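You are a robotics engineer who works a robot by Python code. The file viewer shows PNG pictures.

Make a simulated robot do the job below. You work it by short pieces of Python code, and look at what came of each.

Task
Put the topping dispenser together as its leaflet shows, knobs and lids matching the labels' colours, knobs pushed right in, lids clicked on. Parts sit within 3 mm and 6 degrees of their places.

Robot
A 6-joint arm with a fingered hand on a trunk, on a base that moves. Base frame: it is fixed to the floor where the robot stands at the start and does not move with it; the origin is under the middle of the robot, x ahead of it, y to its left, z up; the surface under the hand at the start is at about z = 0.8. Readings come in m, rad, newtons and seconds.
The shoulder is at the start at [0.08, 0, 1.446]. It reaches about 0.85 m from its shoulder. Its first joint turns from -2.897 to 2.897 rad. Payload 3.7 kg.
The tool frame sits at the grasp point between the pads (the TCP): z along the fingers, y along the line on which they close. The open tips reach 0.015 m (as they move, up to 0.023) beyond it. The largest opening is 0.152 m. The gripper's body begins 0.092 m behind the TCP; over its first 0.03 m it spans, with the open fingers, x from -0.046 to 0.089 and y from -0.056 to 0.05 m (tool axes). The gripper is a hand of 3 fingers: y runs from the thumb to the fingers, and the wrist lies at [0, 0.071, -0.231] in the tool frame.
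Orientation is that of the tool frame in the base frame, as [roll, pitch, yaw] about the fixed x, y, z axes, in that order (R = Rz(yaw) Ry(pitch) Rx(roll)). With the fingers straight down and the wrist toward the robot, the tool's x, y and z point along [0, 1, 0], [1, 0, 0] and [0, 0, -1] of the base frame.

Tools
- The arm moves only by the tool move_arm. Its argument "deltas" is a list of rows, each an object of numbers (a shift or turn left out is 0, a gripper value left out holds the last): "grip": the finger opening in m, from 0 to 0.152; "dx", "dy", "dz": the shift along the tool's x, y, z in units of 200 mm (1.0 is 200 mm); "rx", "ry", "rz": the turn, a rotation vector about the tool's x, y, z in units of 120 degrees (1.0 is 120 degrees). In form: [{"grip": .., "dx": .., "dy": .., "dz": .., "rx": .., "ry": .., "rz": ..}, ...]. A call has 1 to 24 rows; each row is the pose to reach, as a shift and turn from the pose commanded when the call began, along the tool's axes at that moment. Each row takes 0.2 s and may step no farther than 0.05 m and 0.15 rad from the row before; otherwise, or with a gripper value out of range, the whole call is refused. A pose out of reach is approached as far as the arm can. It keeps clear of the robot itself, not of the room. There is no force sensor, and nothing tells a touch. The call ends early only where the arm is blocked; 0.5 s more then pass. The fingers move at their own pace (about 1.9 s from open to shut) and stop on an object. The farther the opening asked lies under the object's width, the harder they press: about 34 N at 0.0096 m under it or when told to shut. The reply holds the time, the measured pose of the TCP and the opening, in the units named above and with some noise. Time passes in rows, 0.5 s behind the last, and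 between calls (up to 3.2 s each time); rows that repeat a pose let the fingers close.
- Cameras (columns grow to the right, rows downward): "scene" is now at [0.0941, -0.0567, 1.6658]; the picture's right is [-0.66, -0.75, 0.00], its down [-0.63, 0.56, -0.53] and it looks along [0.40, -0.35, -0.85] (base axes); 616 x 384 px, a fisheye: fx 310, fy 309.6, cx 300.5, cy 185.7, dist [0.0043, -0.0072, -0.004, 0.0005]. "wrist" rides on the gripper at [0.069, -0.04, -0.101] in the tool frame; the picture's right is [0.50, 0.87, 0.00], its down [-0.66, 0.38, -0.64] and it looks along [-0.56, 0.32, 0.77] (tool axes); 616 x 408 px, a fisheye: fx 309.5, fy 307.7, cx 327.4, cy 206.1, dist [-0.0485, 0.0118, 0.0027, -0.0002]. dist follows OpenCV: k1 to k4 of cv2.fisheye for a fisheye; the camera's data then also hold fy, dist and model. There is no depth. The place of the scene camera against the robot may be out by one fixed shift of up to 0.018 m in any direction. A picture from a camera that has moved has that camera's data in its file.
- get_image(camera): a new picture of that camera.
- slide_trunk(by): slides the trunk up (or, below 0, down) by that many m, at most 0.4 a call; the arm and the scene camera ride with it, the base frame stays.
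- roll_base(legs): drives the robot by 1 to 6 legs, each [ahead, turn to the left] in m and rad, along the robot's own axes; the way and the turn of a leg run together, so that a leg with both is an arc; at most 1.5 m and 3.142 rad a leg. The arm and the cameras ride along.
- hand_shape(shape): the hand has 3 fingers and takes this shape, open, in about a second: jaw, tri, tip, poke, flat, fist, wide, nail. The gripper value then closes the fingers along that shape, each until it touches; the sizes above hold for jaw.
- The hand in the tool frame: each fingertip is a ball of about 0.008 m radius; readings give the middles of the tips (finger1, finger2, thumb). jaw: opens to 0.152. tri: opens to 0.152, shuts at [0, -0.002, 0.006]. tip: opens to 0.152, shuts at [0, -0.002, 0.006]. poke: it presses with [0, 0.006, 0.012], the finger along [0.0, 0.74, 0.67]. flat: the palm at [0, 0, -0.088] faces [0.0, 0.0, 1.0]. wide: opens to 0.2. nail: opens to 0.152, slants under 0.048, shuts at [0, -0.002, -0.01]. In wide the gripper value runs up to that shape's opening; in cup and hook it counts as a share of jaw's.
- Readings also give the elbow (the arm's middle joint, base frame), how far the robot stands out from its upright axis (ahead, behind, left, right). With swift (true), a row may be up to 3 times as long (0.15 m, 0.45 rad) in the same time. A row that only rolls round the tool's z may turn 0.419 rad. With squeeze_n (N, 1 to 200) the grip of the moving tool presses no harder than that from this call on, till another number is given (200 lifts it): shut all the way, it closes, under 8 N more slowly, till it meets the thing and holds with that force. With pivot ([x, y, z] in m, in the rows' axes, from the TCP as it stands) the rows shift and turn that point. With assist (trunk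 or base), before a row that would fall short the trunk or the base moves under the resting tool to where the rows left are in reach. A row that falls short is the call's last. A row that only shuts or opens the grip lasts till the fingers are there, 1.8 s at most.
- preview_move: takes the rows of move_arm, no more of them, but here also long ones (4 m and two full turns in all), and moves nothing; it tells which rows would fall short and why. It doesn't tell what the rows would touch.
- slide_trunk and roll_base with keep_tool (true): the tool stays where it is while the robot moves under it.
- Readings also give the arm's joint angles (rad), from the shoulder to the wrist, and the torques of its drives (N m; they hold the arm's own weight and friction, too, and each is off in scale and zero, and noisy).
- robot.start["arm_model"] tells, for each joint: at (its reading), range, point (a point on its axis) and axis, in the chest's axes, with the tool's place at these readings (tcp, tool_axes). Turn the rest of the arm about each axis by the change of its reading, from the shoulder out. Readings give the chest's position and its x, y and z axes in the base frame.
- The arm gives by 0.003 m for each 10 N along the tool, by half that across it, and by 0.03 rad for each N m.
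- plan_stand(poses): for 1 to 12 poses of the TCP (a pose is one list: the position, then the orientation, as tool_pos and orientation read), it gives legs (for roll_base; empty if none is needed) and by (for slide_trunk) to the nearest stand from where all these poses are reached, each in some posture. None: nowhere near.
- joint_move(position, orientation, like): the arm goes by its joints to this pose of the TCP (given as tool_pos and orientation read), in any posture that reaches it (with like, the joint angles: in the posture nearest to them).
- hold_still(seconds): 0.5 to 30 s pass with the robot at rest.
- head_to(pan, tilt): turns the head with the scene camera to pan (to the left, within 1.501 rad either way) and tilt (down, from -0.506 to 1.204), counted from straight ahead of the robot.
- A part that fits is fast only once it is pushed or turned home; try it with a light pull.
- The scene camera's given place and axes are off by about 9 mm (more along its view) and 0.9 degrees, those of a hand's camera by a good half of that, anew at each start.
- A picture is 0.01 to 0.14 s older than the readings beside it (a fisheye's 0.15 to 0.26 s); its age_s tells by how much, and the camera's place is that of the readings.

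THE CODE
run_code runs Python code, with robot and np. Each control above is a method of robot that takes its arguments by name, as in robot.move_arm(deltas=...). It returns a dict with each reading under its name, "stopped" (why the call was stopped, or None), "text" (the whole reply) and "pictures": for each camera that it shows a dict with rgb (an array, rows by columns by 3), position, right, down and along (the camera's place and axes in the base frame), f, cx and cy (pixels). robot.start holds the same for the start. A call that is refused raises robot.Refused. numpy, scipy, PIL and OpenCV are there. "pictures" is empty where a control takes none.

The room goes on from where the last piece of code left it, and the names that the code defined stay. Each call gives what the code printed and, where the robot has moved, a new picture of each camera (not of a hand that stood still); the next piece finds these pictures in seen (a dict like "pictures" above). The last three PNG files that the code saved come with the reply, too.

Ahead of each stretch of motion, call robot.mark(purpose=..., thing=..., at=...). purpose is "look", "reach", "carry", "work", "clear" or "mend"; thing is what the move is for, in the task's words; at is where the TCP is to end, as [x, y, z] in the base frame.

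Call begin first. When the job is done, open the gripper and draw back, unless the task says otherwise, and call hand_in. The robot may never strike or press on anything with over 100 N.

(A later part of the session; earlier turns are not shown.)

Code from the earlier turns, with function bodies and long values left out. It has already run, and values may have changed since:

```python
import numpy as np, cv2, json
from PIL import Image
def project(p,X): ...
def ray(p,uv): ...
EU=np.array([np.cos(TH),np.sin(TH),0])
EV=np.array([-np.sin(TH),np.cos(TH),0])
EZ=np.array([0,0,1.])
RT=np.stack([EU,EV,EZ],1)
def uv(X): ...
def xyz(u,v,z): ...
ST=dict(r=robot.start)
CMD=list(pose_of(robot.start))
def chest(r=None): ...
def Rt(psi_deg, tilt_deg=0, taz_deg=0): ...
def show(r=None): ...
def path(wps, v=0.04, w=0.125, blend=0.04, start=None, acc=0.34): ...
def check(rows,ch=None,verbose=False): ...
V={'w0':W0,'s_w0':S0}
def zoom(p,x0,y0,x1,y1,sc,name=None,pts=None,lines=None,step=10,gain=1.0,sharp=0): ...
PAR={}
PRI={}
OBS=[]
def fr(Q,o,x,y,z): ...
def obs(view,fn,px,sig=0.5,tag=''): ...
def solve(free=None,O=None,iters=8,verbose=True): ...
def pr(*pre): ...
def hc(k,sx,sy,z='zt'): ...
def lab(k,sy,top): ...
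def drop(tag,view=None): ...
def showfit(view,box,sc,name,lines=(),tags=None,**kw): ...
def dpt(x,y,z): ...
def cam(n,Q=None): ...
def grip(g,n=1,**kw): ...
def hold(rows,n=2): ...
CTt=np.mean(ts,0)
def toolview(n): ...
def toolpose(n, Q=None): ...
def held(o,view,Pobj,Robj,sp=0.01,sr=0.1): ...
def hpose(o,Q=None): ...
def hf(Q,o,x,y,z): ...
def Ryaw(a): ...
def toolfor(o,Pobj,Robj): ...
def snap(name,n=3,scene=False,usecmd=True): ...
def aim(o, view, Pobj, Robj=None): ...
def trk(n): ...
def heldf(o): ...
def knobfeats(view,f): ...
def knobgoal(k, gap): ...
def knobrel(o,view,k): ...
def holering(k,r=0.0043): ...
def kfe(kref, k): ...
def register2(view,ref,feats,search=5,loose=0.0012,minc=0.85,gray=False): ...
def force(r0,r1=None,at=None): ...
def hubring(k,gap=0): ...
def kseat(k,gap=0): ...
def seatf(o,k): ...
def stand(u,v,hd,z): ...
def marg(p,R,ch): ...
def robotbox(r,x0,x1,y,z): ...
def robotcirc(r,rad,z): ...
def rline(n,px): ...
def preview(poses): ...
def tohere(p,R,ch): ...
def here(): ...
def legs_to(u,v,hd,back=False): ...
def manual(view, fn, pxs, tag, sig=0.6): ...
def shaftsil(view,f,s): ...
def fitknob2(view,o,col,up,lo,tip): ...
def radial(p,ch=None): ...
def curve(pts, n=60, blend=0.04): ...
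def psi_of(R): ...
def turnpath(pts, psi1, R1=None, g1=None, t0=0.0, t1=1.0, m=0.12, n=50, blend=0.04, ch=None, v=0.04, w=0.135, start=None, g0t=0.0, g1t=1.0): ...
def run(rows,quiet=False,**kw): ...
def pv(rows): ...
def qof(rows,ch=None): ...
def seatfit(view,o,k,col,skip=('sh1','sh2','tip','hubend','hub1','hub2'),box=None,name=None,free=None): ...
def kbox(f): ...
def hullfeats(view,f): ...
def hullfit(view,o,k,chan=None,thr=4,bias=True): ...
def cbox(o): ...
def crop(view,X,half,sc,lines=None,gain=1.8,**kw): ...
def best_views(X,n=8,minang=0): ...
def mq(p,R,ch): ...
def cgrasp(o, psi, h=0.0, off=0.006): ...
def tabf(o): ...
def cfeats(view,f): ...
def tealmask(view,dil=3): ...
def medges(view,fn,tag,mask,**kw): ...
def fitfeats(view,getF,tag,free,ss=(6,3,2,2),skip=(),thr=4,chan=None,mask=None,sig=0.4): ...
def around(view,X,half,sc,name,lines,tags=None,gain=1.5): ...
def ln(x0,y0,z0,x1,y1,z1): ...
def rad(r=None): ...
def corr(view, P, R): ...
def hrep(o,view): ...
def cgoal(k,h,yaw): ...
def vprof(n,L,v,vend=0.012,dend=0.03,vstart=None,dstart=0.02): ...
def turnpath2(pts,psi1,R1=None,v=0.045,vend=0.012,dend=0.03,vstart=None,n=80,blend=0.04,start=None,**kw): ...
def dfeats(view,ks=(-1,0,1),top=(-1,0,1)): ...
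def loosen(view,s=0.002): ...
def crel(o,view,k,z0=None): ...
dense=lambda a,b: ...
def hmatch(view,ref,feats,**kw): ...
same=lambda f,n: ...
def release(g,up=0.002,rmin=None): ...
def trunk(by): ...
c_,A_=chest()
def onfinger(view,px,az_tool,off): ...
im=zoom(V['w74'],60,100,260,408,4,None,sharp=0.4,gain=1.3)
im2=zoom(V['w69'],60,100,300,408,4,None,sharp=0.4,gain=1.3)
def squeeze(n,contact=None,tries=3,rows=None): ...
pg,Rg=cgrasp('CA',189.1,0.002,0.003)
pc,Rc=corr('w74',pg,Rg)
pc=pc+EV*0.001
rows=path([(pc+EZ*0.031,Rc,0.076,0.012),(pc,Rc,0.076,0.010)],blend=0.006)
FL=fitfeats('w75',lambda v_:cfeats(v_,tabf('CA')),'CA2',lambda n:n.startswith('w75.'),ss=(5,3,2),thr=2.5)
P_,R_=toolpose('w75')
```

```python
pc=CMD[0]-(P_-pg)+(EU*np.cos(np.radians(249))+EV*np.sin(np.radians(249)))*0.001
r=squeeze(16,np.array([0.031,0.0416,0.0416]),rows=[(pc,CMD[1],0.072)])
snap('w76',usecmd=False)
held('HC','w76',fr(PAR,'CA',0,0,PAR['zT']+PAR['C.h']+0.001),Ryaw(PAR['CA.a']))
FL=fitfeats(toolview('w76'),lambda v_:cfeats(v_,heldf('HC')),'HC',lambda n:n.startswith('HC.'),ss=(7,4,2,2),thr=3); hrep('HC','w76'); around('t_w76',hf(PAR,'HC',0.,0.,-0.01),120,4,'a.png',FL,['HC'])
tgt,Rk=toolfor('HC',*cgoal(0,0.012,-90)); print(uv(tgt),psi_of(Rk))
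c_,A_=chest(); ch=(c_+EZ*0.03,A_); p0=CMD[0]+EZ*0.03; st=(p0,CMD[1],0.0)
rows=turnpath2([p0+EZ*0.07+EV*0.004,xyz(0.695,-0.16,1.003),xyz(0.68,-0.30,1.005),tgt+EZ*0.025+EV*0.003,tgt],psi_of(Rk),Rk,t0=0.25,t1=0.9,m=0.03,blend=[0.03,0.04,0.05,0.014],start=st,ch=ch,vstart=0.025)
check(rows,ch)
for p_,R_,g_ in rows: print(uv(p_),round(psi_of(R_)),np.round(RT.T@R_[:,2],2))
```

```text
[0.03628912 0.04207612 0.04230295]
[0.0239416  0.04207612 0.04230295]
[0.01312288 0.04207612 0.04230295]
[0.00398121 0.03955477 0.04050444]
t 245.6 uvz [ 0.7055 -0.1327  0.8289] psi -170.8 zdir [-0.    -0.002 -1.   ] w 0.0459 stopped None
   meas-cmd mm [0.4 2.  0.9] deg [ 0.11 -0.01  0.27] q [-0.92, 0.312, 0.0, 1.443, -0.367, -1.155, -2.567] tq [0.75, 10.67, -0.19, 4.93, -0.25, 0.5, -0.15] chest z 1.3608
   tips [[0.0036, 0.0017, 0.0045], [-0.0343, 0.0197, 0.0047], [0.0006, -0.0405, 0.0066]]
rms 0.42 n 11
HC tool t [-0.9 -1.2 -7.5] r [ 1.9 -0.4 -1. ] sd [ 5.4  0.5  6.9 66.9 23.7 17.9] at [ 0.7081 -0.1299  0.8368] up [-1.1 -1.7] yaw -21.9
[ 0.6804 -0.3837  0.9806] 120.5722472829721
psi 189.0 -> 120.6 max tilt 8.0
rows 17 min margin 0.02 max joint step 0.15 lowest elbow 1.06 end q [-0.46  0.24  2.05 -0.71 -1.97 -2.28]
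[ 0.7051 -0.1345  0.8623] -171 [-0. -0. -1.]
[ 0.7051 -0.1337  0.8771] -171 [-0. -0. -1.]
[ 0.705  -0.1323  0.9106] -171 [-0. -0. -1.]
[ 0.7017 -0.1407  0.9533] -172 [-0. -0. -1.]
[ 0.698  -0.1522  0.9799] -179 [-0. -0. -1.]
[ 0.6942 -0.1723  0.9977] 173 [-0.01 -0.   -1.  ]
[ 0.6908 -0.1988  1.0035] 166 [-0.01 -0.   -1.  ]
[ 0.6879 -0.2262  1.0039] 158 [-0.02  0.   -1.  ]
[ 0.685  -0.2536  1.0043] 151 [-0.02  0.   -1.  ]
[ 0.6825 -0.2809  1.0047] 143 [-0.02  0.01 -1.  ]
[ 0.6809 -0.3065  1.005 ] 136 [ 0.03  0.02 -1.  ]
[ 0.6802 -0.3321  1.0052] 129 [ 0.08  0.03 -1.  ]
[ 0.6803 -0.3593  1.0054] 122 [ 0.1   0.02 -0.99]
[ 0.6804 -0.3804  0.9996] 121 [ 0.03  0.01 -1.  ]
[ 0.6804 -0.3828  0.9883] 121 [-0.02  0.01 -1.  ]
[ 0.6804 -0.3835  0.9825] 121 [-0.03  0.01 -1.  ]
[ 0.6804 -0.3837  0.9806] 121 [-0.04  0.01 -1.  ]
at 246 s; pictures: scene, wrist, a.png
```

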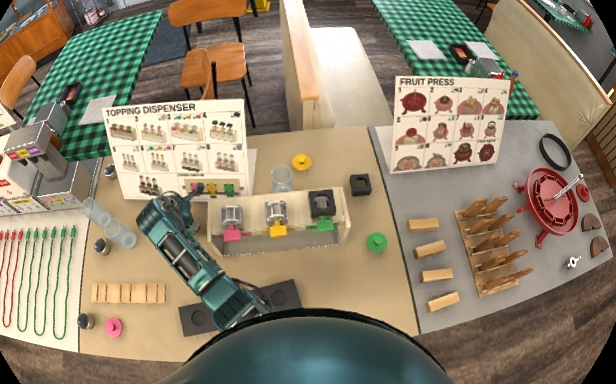

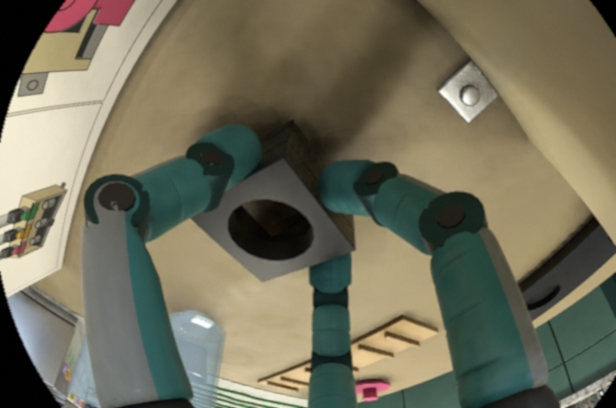

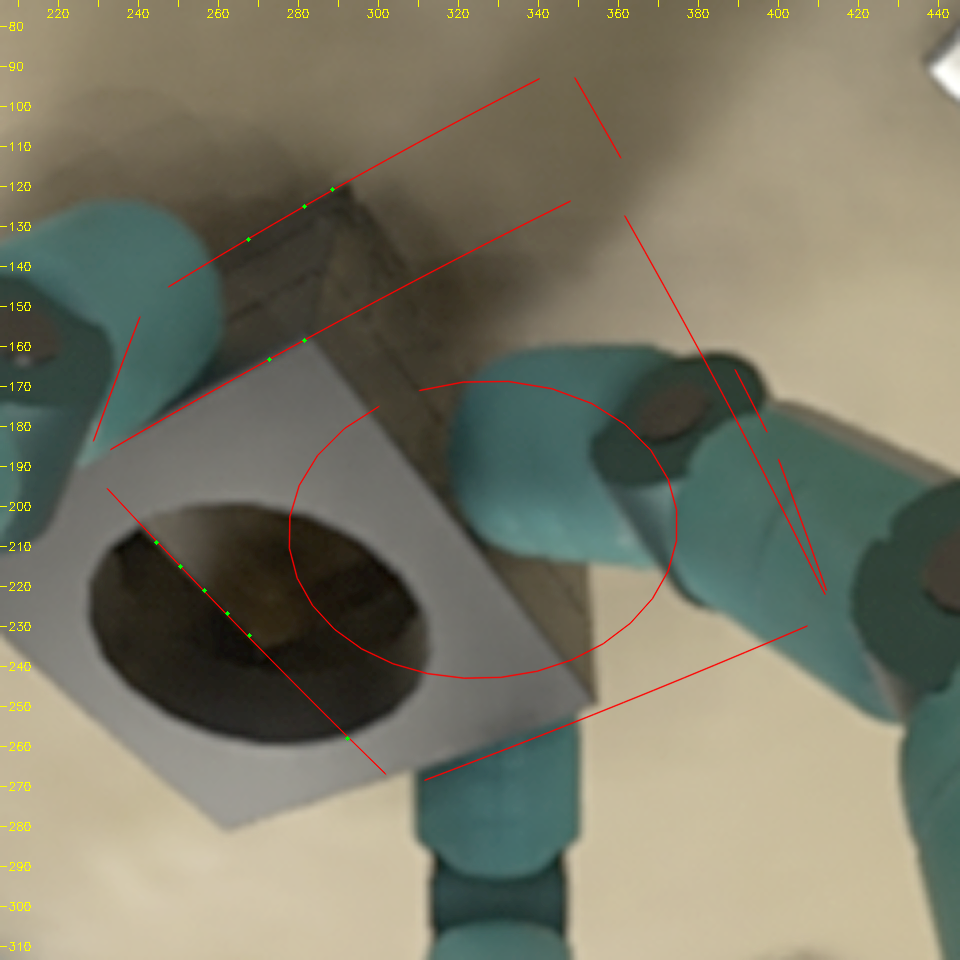

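```python
held('HC','w76',fr(PAR,'CA',0,0.0,PAR['zT']+PAR['C.h']+0.001),Ryaw(PAR['CA.a']),sp=0.03)
f_=heldf('HC'); drop('HC'); tv='t_w76'
cands=[(sx,sy) for sx in (-1,1) for sy in (-1,1)]
PAR['HC.t0']-=0.024; PAR['HC.t1']-=0.014
for px in [(284,156.5),(354.5,250),(262,281.3)]:
    sx,sy=min(cands,key=lambda s:np.linalg.norm(project(cam(tv),f_(PAR,s[0]*PAR['C.ha'],s[1]*PAR['C.hb'],0.))-px))
    obs(tv,lambda Q,sx=sx,sy=sy:f_(Q,sx*Q['C.ha'],sy*Q['C.hb'],0.),px,0.7,'HC')
solve(lambda n:n.startswith('HC.'),[o for o in OBS if o['tag']=='HC'])
FL=fitfeats(tv,lambda v_:cfeats(v_,f_),'HC',lambda n:n.startswith('HC.'),ss=(4,2,2),thr=3); hrep('HC','w76'); around(tv,hf(PAR,'HC',0.,0.,-0.01),110,5,'a.png',FL,['HC'])
tgt,Rk=toolfor('HC',*cgoal(0,0.012,-90)); print(uv(tgt),psi_of(Rk))
for dz in (0.0,0.03,0.06,0.115): print(dz,[mq(tgt+EZ*z_,Rk,(c_+EZ*dz,A_)) for z_ in (-0.012,0,0.025)])
```

```text
rms 0.03 n 6
rms 0.47 n 73
HC tool t [-26.2 -15.1  -5.1] r [-1.7 -0.1 -0.5] sd [0.1 0.1 0.2 2.8 3.8 2.6] at [ 0.7178 -0.1028  0.8344] up [0.5 1.6] yaw -21.4
[ 0.652  -0.3843  0.9821] 120.12264200884792
0.0 [-0.01, -0.05, -0.12]
0.03 [0.08, 0.04, -0.03]
0.06 [0.16, 0.13, 0.06]
0.115 [0.33, 0.29, 0.22]
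at 246 s; pictures: a.png
```

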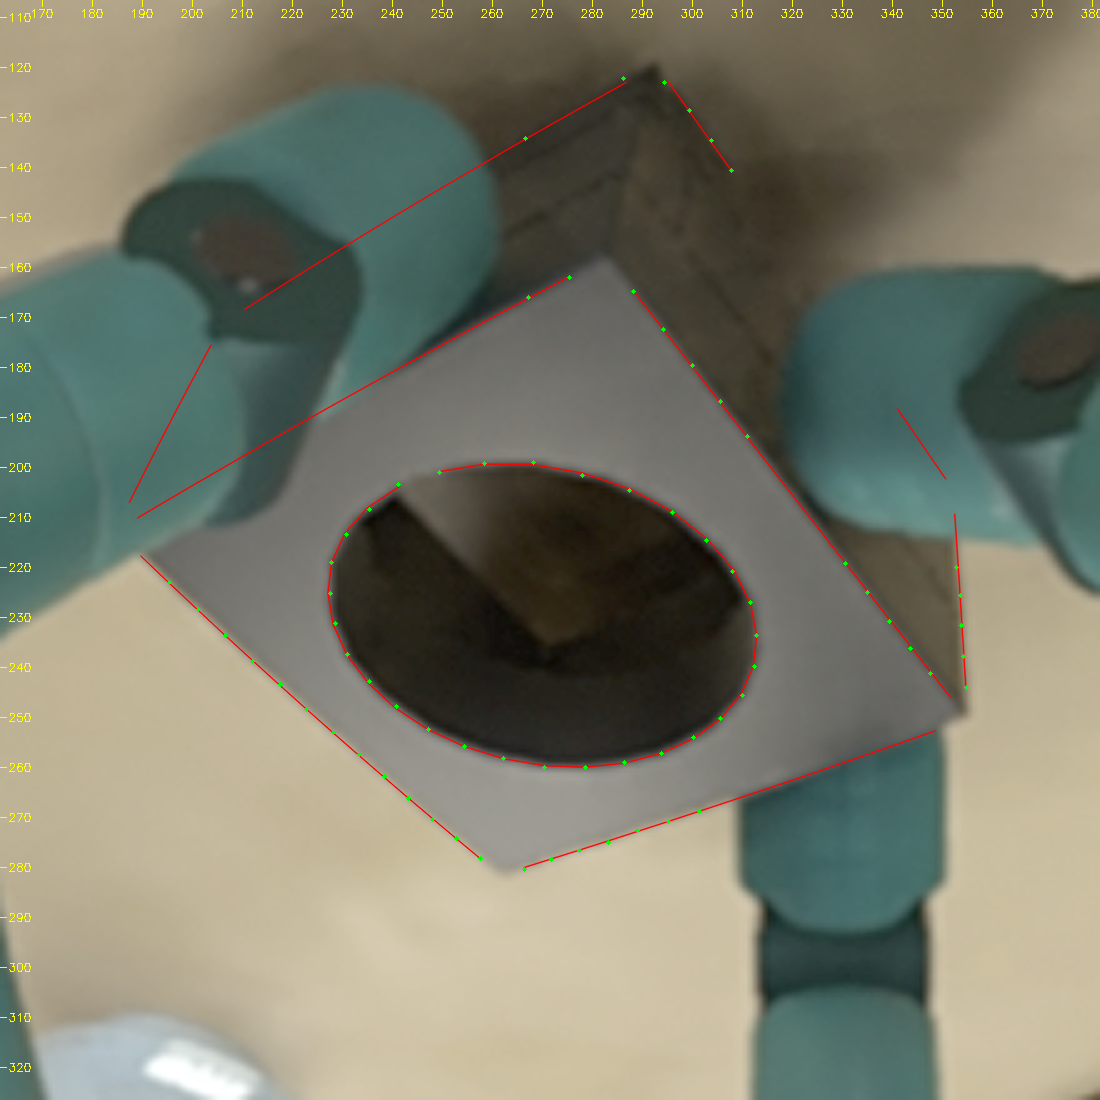

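```python
robot.mark(purpose='carry',thing='black collar',at=[float(x) for x in tgt-EZ*0.012])
r=trunk(0.06); print(rad()); p0=CMD[0].copy()
rows=turnpath2([p0+EZ*0.06+EV*0.003,xyz(0.69,-0.16,1.005),xyz(0.655,-0.30,1.007),tgt+EZ*0.025+EV*0.003,tgt],psi_of(Rk),Rk,t0=0.22,t1=0.9,m=0.03,blend=[0.03,0.04,0.05,0.014],vstart=0.025)
assert check(rows); pv(rows)
r=run(hold(rows,3)); snap('w77',usecmd=False); print(rad())
FL=fitfeats(toolview('w77'),lambda v_:cfeats(v_,heldf('HC')),'HC',lambda n:n.startswith('HC.'),ss=(5,3,2),thr=3); hrep('HC','w77'); crel('HC','w77',0)
showfit('w77',(150,40,440,330),4,'a.png',list(dfeats('w77').values()),sharp=0.4,gain=1.2)
around('t_w77',hf(PAR,'HC',0.,0.,-0.01),110,4,'b.png',FL,['HC']);
```

```text
t 246.9 uvz [ 0.7061 -0.1331  0.889 ] psi -170.8 zdir [ 0.    -0.004 -1.   ] w 0.0452 stopped None
   meas-cmd mm [1.  1.7 1. ] deg [-0.   -0.03  0.27] q [-0.92, 0.312, 0.0, 1.442, -0.368, -1.155, -2.566] tq [0.01, 10.85, -0.46, 5.23, -0.23, 0.4, -0.16] chest z 1.42
   tips [[0.0014, 0.0014, 0.0048], [-0.0327, 0.019, 0.0056], [0.0003, -0.0389, 0.0069]]
[0.0019799  0.03781918 0.03890116]
psi 189.0 -> 120.1 max tilt 0.0
rows 17 min margin 0.03 max joint step 0.15 lowest elbow 1.08 end q [-0.49  0.08  2.13 -0.72 -1.88 -2.17]
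preview: every row is in reach
fingertips at the last pose, as now bent (base frame): [[0.511, -0.557, 0.979], [0.541, -0.531, 0.978], [0.523, -0.595, 0.978]]
t 251.4 uvz [ 0.6543 -0.3824  0.9845] psi 120.5 zdir [ 0.031 -0.001 -1.   ] w 0.0461 stopped None
   meas-cmd mm [2.3 1.9 2.4] deg [-0.09 -0.23  0.4 ] q [-0.499, 0.091, 0.0, 2.129, -0.723, -1.883, -2.173] tq [0.07, 7.21, -0.5, 4.01, -0.48, 0.38, -0.07] chest z 1.42
   tips [[0.0014, 0.0014, 0.0048], [-0.0326, 0.0194, 0.0055], [-0.0003, -0.0389, 0.0048]]
[0.0019799  0.03793574 0.03890116]
rms 1.17 n 70
HC tool t [-25.4 -16.3  -6.6] r [-3.4 -1.3 -2.5] sd [0.1 0.1 0.2 3.2 5.3 3.5] at [ 0.6851 -0.3823  0.9929] up [1.5 1.2] yaw -92.0
collar bottom from seat mm [ 2.16  1.38 16.87] up [1.5 1.2] yaw -91.6
at 251 s; pictures: scene, wrist, a.png, b.png
```

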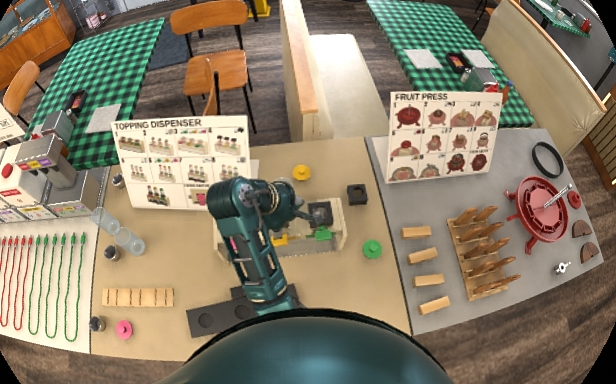

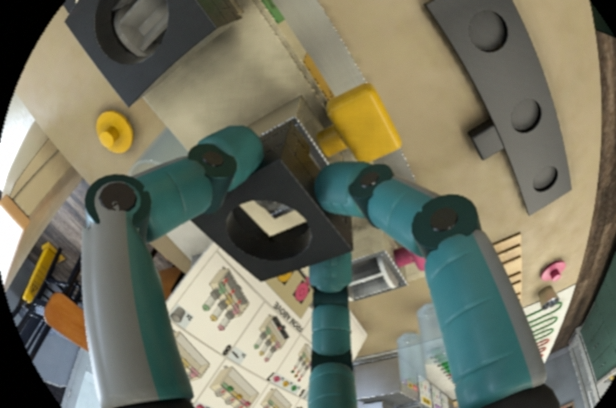

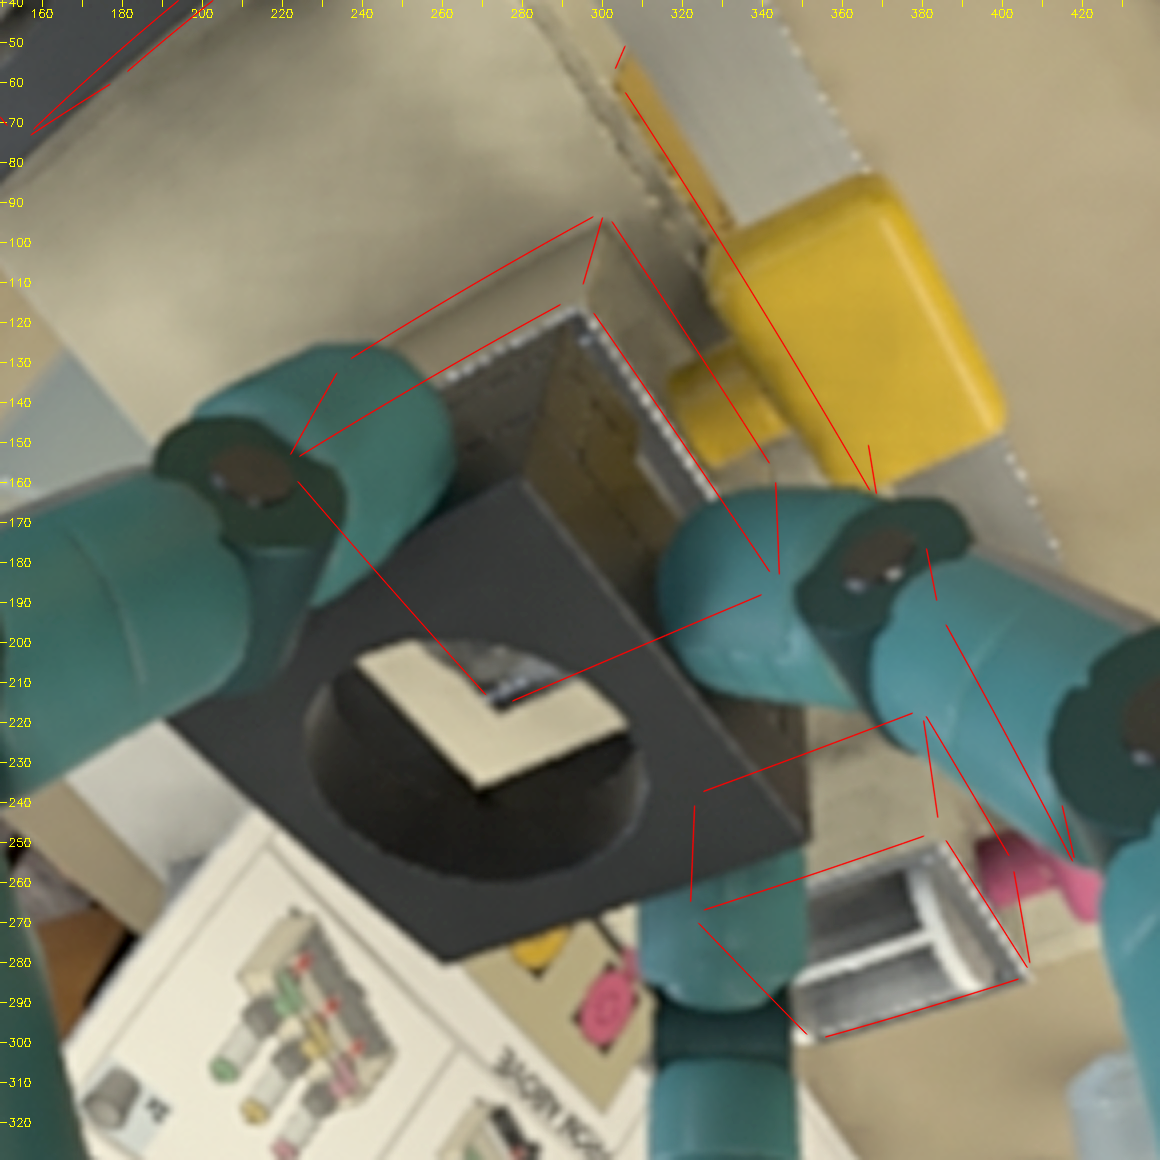

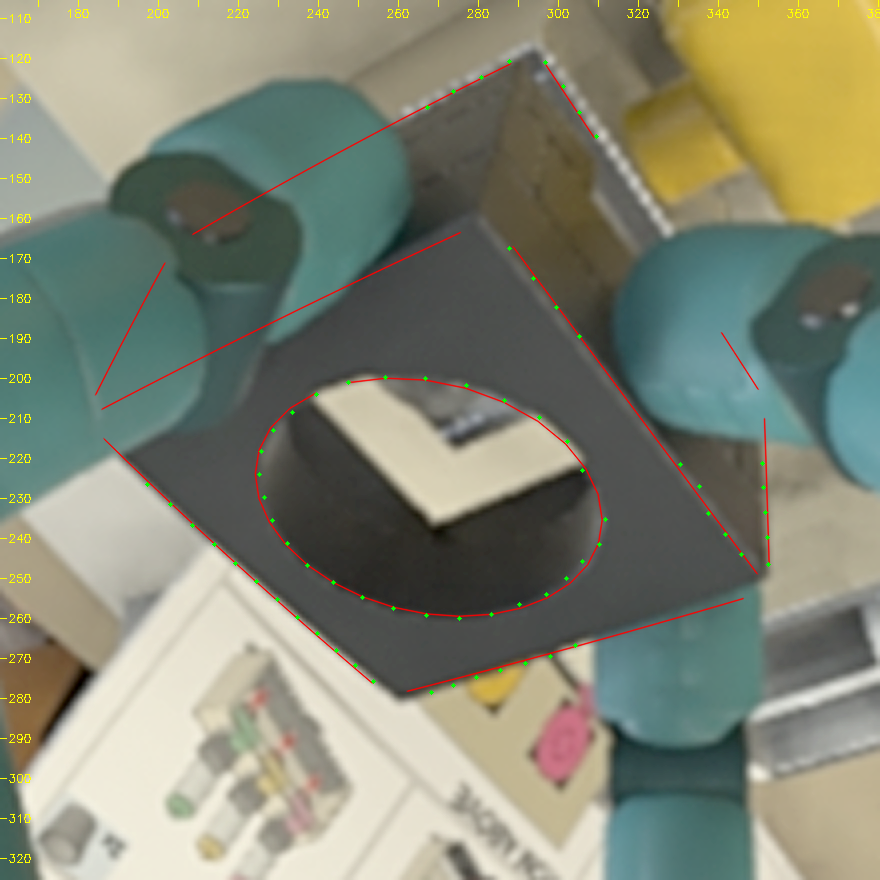

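```python
# inner skirt corner from the first collar
P_,R_=toolpose('w70'); held('HCb','w70',P_+R_@np.array([0.0004,0.0072,-0.0076]),Ryaw(np.radians(-90)))
fitfeats('t_w70',lambda v_:cfeats(v_,heldf('HCb')),'HCb',lambda n:n.startswith('HCb.'),ss=(4,2,2))
t_,Rh_=hpose('HCb'); d_=Rh_.T@ray(V['t_w70'],(358.6,224.2)); o_=Rh_.T@(CTt-t_); X_=o_+d_*((-PAR['C.h']-o_[2])/d_[2]); print('inner corner',X_*1000)
IC=np.abs(X_[:2])
def fitcollar(view,o,inner=None,skip=(),ss=(3,2,2),thr=3):
    tv=toolview(view); f=heldf(o); mask=tealmask(view)
    for i,s in enumerate(ss):
        drop(o,tv); F={k:v for k,v in cfeats(tv,f).items() if not any(k.startswith(x) for x in skip)}
        for k,fn in F.items(): medges(tv,fn,o,mask,search=s,thr=thr,sig=0.4)
        if inner is not None:
            sx,sy=min(cands,key=lambda s:np.linalg.norm(project(cam(tv),f(PAR,s[0]*IC[0],s[1]*IC[1],-PAR['C.h']))-inner)); obs(tv,lambda Q:f(Q,sx*IC[0],sy*IC[1],-Q['C.h']),inner,0.3,o)
        solve(lambda n:n.startswith(o+'.'),[x for x in OBS if x['tag']==o and x['view']==tv],verbose=i==len(ss)-1)
    hrep(o,view); return list(F.values())
for i,x in enumerate((-0.0262,-0.0151,-0.0055)): PAR[f'HC.t{i}']=x
for i,x in enumerate((-1.7,-0.1,-0.5)): PAR[f'HC.r{i}']=np.radians(x)
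FL=fitcollar('w77','HC',(269.6,236.8),skip=('b',),ss=(4,3,2))
around('t_w77',hf(PAR,'HC',0.,0.,-0.01),110,4,'b.png',FL+[v for k,v in cfeats('t_w77',heldf('HC')).items() if k[0]=='b'],['HC'])
v_='w77'; loosen(v_); drop('Dm',v_)
obs(v_,hc(0,1,1),(274.3,217.8),0.4,'Dm'); obs(v_,hc(0,-1,-1),(293.8,115.3),0.6,'Dm'); obs(v_,hc(0,-1,-1,'zd'),(301.3,93.8),0.8,'Dm'); obs(v_,hc(1,-1,1),(408.2,283.8),0.8,'Dm'); obs(v_,hc(1,-1,-1),(385,247.8),0.8,'Dm')
manual(v_,dense(hc(0,-1,-1),hc(0,-1,1)),[(306,129.8),(327,161)],'Dm',0.5); manual(v_,dense(hc(0,-1,-1),hc(0,1,-1)),[(263,132),(285,120)],'Dm',0.5)
solve(lambda n:n.startswith(v_+'.'),[o for o in OBS if o['view']==v_]); pr(v_+'.'); crel('HC',v_,0)
showfit(v_,(230,70,430,310),5,'a.png',list(dfeats(v_).values()),sharp=0.4,gain=1.2);
```

```text
rms 0.75 n 83
  off t_w70 HCb [ 0.6  0.1 -0.6 -1.7 -1.1  0.4]
inner corner [-28.34919027  24.63942623 -31.58534444]
rms 0.97 n 66
  off t_w77 HC [1.8 0. ]
HC tool t [-27.  -15.6  -4.7] r [-1.5 -0.4 -0.7] sd [0.2 0.1 0.2 3.7 3.8 4.1] at [ 0.6862 -0.3808  0.991 ] up [-0.4  0.4] yaw -90.3
rms 0.75 n 14
w77.t0=-0.3(0.3)  w77.r0=0.1(1.5)  w77.t1=-0.6(0.2)  w77.r1=-0.0(1.5)  w77.t2=-0.5(0.5)  w77.r2=-0.6(1.4)
collar bottom from seat mm [ 4.26  2.62 14.54] up [-0.4  0.4] yaw -89.9
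at 251 s; pictures: b.png, a.png
```

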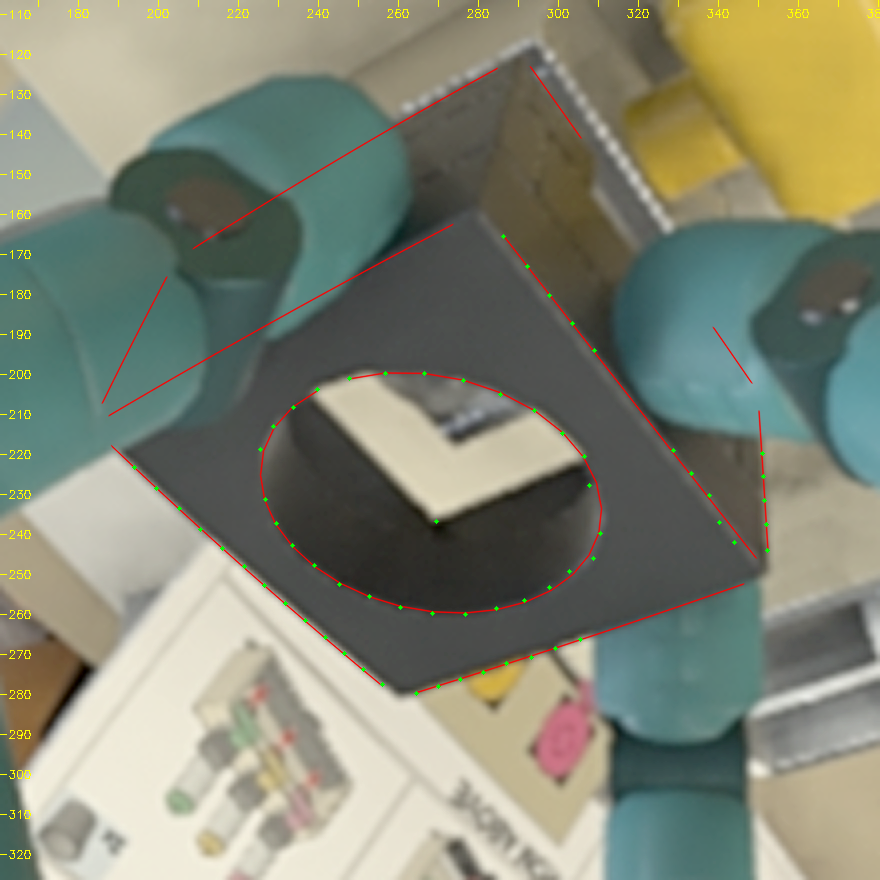

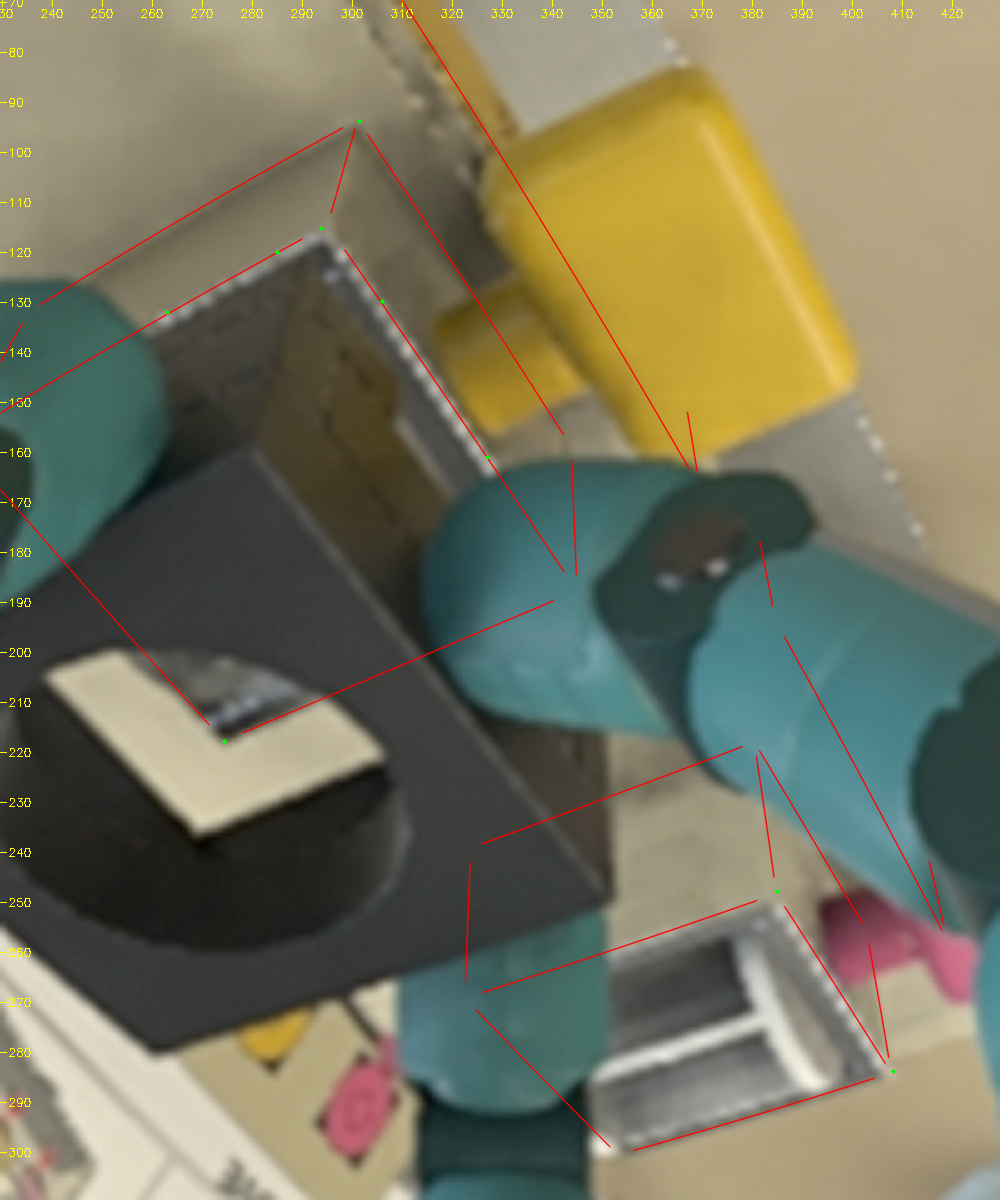

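```python
FL=fitcollar('w77','HC',None,skip=('b',),ss=(2,2)); crel('HC','w77',0)
P_,R_=aim('HC','w77',*cgoal(0,0.008,-90)); print((P_-CMD[0])@RT*1000)
r0=ST['r']; r=run(hold(path([(P_,R_,None,0.004)]),3)); force(r0); snap('w78',usecmd=False)
FE_=[same(hc(0,-1,-1,'zd'),EZ),same(hc(1,-1,1),EZ),same(hc(1,-1,-1),EZ),same(hc(1,1,1),EZ),same(lab(0,-1,1),EZ),same(lambda Q:fr(Q,'D',-0.057,-0.017,0.945),EZ),same(lambda Q:fr(Q,'D',-0.057,0.017,0.945),EZ),same(lambda Q:fr(Q,'D',0.027,-0.105+0.028,0.976),EZ)]
register2('w78','w77',FE_,loose=0.002,minc=0.8)
FL=fitcollar('w78','HC',None,ss=(2,2)); crel('HC','w78',0)
showfit('w78',(200,70,430,310),5,'a.png',list(dfeats('w78').values()),sharp=0.4,gain=1.2); around('t_w78',hf(PAR,'HC',0.,0.,-0.01),110,4,'b.png',FL,['HC']);
```

```text
rms 0.76 n 64
HC tool t [-27.  -15.7  -4.7] r [-1.7 -0.3 -0.8] sd [0.3 0.1 0.3 4.4 5.3 4.9] at [ 0.6862 -0.3815  0.9905] up [-0.3  0.2] yaw -90.4
collar bottom from seat mm [ 4.19  2.72 14.55] up [-0.3  0.2] yaw -90.0
[-4.09610132 -2.78517294 -6.40604131]
t 253.5 uvz [ 0.6505 -0.3842  0.9762] psi 120.4 zdir [ 0.022  0.008 -1.   ] w 0.0458 stopped None
   meas-cmd mm [2.6 2.9 0.5] deg [0.18 0.   0.32] q [-0.48, 0.07, 0.0, 2.122, -0.698, -1.861, -2.162] tq [0.32, 6.62, -0.24, 4.12, -0.59, 0.28, -0.13] chest z 1.42
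   tips [[0.0019, 0.0017, 0.0054], [-0.0326, 0.0194, 0.0055], [-0.0003, -0.0389, 0.0048]]
force by the hand (u,v,z) N [-0.5 -0.6  0.1]
rms 0.91 n 10
w78.t0=-0.0(0.2)  w78.r0=0.6(1.4)  w78.t1=-0.9(0.2)  w78.r1=-0.2(1.5)  w78.t2=0.7(0.4)  w78.r2=0.4(1.3)
rms 0.97 n 71
HC tool t [-26.9 -15.8  -5. ] r [-0.4 -0.  -0.5] sd [0.1 0.1 0.2 3.  4.9 3.2] at [ 0.6826 -0.3854  0.9827] up [-1.  -0.5] yaw -90.2
collar bottom from seat mm [ 1.09 -0.78  6.75] up [-1.  -0.5] yaw -89.7
at 253 s; pictures: scene, wrist, a.png, b.png
```

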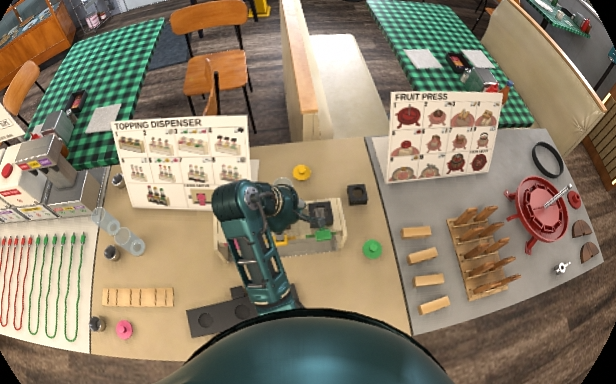

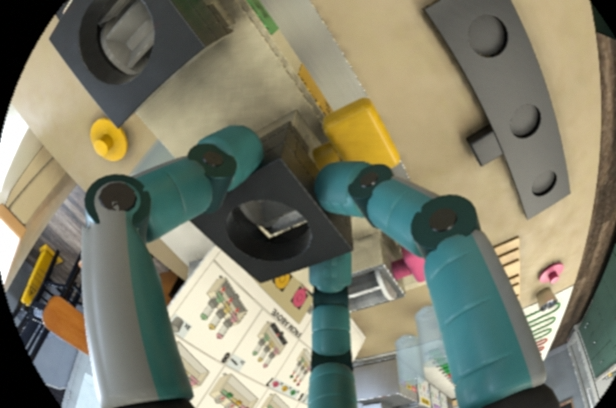

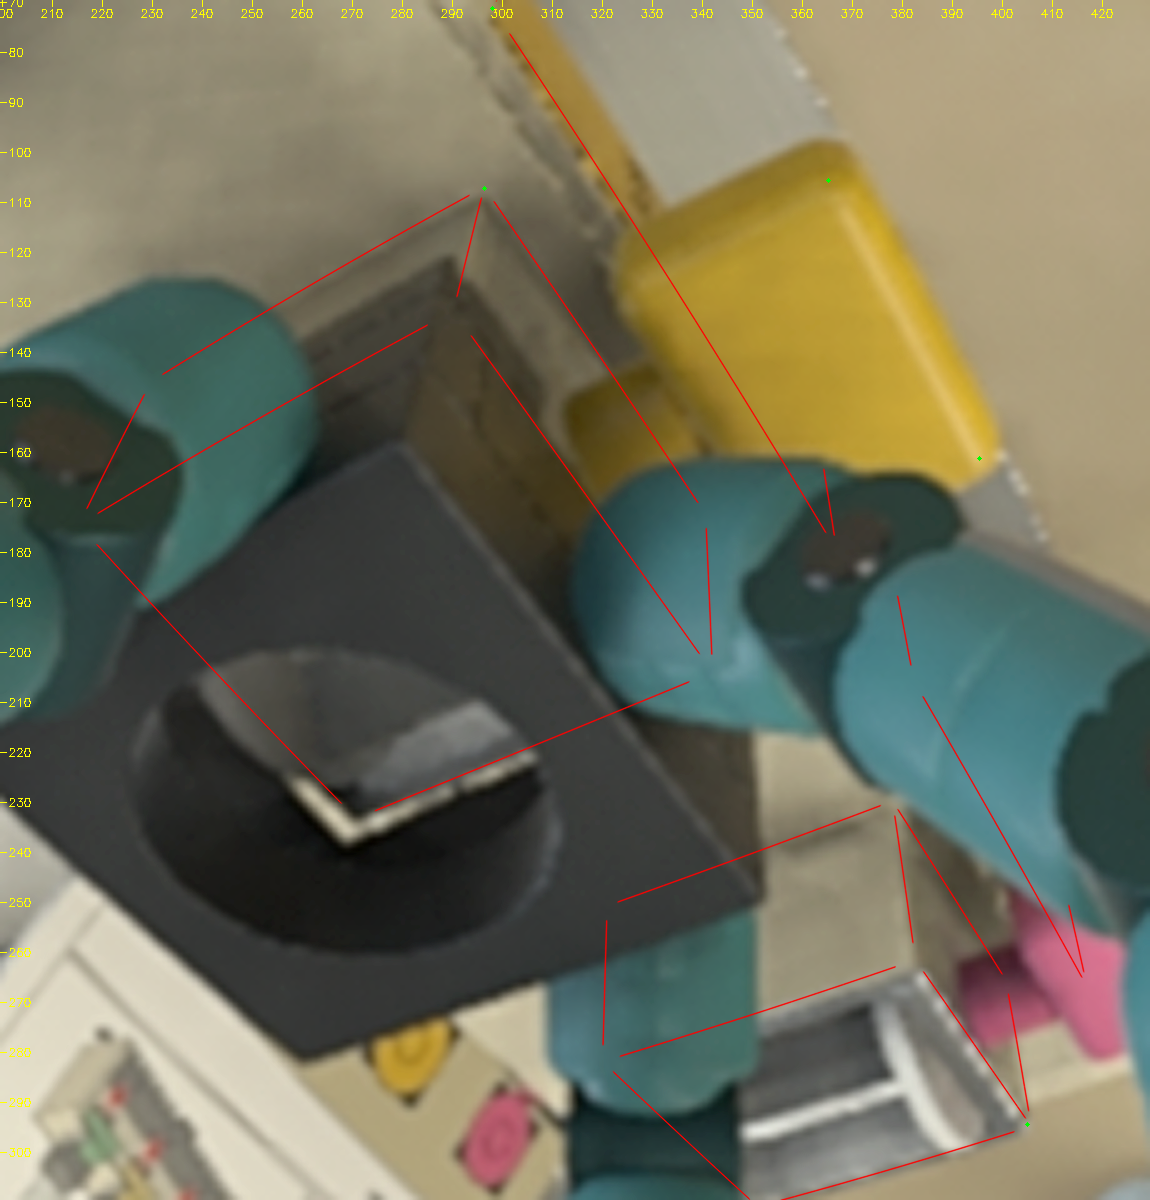

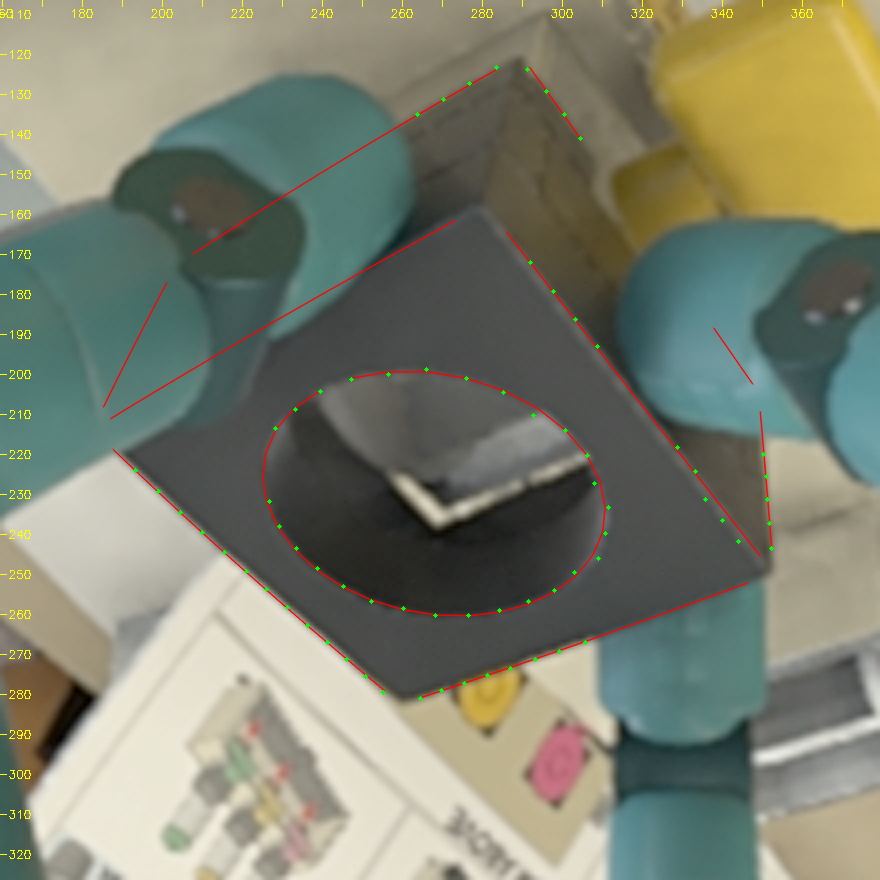

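```python
robot.mark(purpose='work',thing='black collar',at=[float(x) for x in CMD[0]-EZ*0.01])
P_=CMD[0]-EU*0.0008+EV*0.0002; R_=CMD[1]
r0=ST['r']; rows=[(P_,R_,0.0)]+path([(P_-EZ*0.0098,R_,None,0.003)],start=(P_,R_,0.0))
r=run(hold(rows,2)); force(r0); snap('w79',usecmd=False)
register2('w79','w78',FE_,loose=0.002,minc=0.8)
FL=fitcollar('w79','HC',None,ss=(4,2,2)); crel('HC','w79',0)
showfit('w79',(200,70,430,310),5,'a.png',list(dfeats('w79').values()),sharp=0.4,gain=1.2);
```

```text
t 256.0 uvz [ 0.6513 -0.3837  0.9699] psi 120.5 zdir [ 0.029  0.006 -1.   ] w 0.0461 stopped None
   meas-cmd mm [4.2 3.2 4. ] deg [ 0.08 -0.39  0.43] q [-0.485, 0.058, 0.0, 2.107, -0.696, -1.838, -2.14] tq [1.05, 3.97, -0.44, 2.62, -0.58, -0.02, -0.23] chest z 1.4213
   tips [[0.0029, 0.0002, 0.0039], [-0.0326, 0.0194, 0.0055], [0.0, -0.0374, 0.0054]]
force by the hand (u,v,z) N [-0.2 -1.7 -6.2]
rms 1.17 n 12
w79.t0=-0.7(0.2)  w79.r0=0.7(1.4)  w79.t1=-0.9(0.2)  w79.r1=-0.1(1.4)  w79.t2=0.7(0.4)  w79.r2=-0.5(1.2)
rms 0.7 n 71
HC tool t [-27.2 -15.7  -5.1] r [-1.5 -0.5 -0.6] sd [0.1 0.1 0.2 3.  4.8 3.4] at [ 0.6826 -0.384   0.9771] up [-0.3  0.1] yaw -90.2
collar bottom from seat mm [0.65 0.31 1.11] up [-0.3  0. ] yaw -89.7
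at 256 s; pictures: scene, wrist, a.png
```

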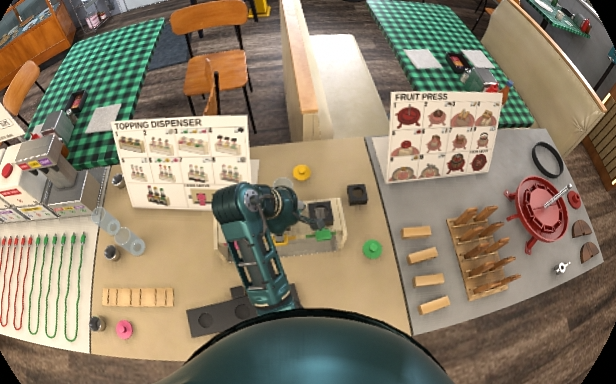

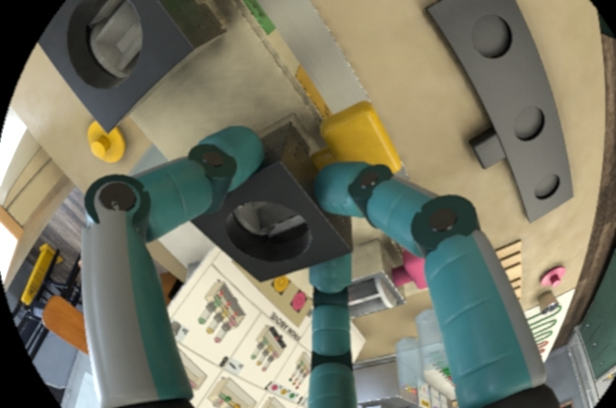

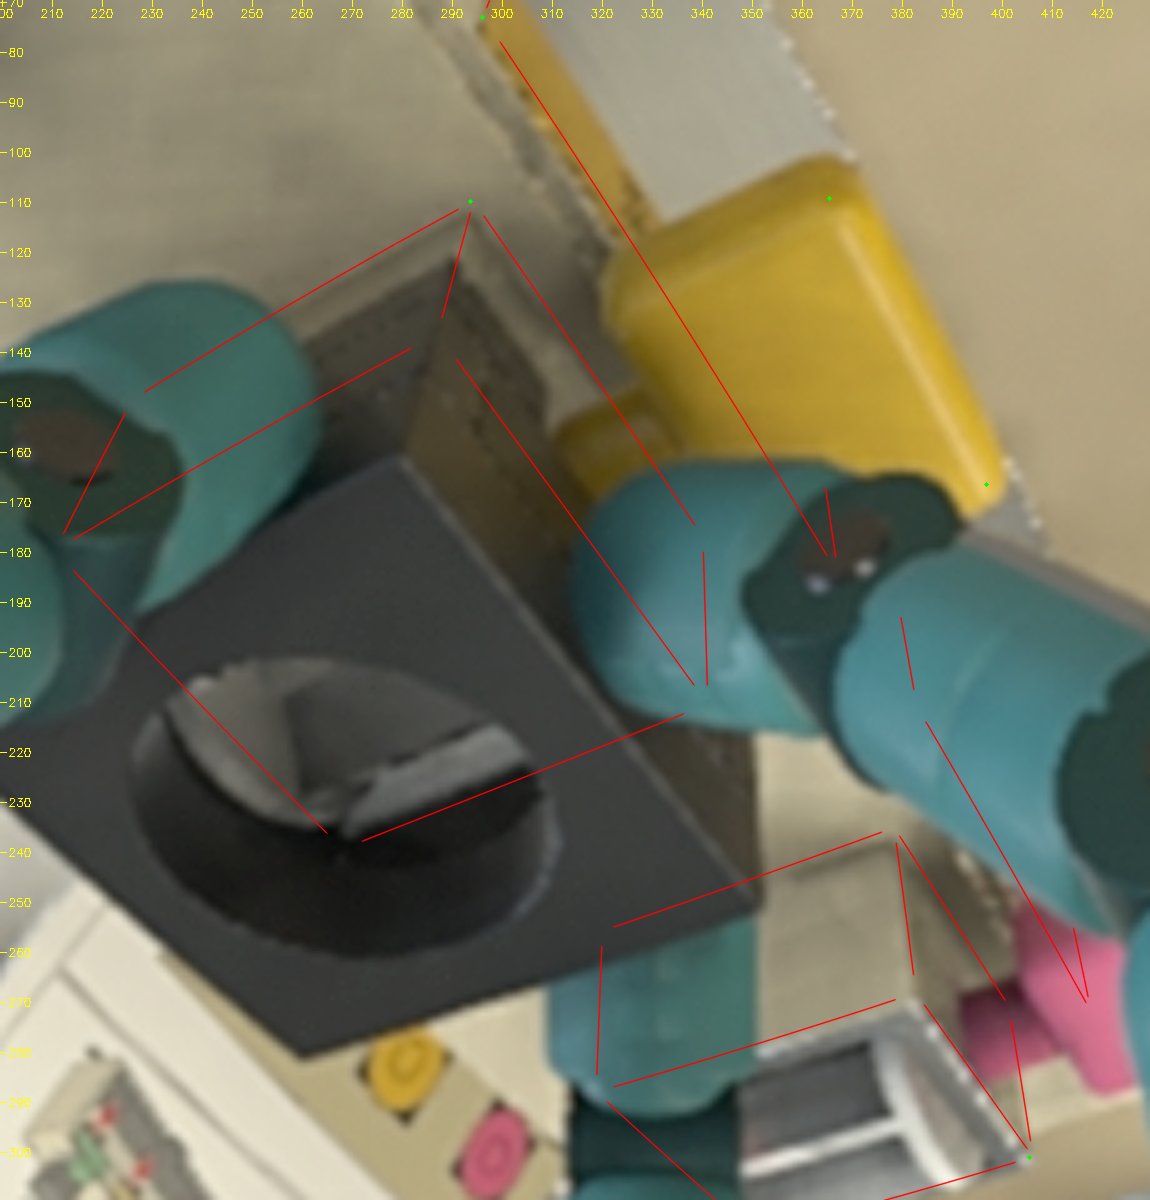

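```python
robot.mark(purpose='clear',thing='black collar',at=[float(x) for x in CMD[0]+EZ*0.045])
release(0.080,0.004)
DZ=-0.06
pg,Rg=cgrasp('CC',88,0.045)
robot.mark(purpose='reach',thing='black collar',at=[float(x) for x in cgrasp('CC',88)[0]])
p0=CMD[0].copy()
rows=turnpath2([p0+EZ*0.045,xyz(0.76,-0.57,1.012),pg-EZ*DZ+EZ*0.03,pg-EZ*DZ],psi_of(Rg),Rg,t0=0.2,t1=0.8,m=0.04,blend=[0.018,0.04,0.02],vend=0.02,vstart=0.012)
assert check(rows); pv(rows); print([uv(x[0]).tolist() for x in rows])
r=run(hold(rows,1)); snap('w80',usecmd=False)
r=trunk(DZ)
snap('w81',scene=True,usecmd=False)
FL=fitfeats('w81',lambda v_:cfeats(v_,tabf('CC')),'CC2',lambda n:n.startswith('CC.'),ss=(7,4,2,2),thr=2.5); pr('CC.'); trk('w81')
around('w81',fr(PAR,'CC',0,0,0.82),90,6,'a.png',FL,['CC2']);
```

```text
released [0.0476806  0.05084968 0.0506001 ]
psi 120.1 -> 88.1 max tilt 0.0
rows 13 min margin 0.06 max joint step 0.23 lowest elbow 1.08 end q [ 0.11  0.65  1.03 -0.66 -1.46 -1.88]
preview: every row is in reach
fingertips at the last pose, as now bent (base frame): [[0.547, -0.804, 0.928], [0.628, -0.831, 0.928], [0.562, -0.889, 0.928]]
[[0.6471, -0.3869, 0.9721], [0.6471, -0.3869, 0.9803], [0.6477, -0.3878, 1.0039], [0.668, -0.4208, 1.0143], [0.6911, -0.4582, 1.0138], [0.7141, -0.4956, 1.0132], [0.7372, -0.533, 1.0126], [0.7594, -0.5702, 1.0062], [0.7782, -0.6046, 0.9868], [0.7921, -0.631, 0.9656], [0.7952, -0.6369, 0.9464], [0.7952, -0.6369, 0.9364], [0.7952, -0.6369, 0.9332]]
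t 260.7 uvz [ 0.7987 -0.6329  0.9336] psi 88.2 zdir [ 0.001  0.    -1.   ] w 0.0806 stopped None
   meas-cmd mm [3.5 4.  0.4] deg [ 0.02 -0.06  0.1 ] q [0.105, 0.658, 0.0, 1.016, -0.667, -1.457, -1.868] tq [-0.04, 14.46, -0.37, 4.99, -0.55, 0.14, -0.12] chest z 1.4194
   tips [[0.0417, 0.0242, 0.0057], [-0.0416, 0.0238, 0.0063], [-0.0001, -0.0493, 0.0059]]
t 262.0 uvz [ 0.7992 -0.6326  0.8737] psi 88.3 zdir [ 0.001  0.    -1.   ] w 0.0806 stopped None
   meas-cmd mm [4.  4.3 0.5] deg [ 0.02 -0.06  0.22] q [0.105, 0.658, 0.0, 1.016, -0.667, -1.457, -1.868] tq [0.13, 15.7, 0.03, 3.86, -0.54, 0.25, -0.05] chest z 1.3619
   tips [[0.0417, 0.0242, 0.0057], [-0.0416, 0.0238, 0.0063], [-0.0001, -0.0493, 0.0059]]
rms 1.0 n 119
CC.u=795.3(0.1)  CC.v=-628.8(0.0)  CC.a=-38.1(2.2)
w81 true-cmd [3.58 4.47 0.7 ] [-0.6 -1.3  3. ]
at 262 s; pictures: scene, wrist, a.png
```

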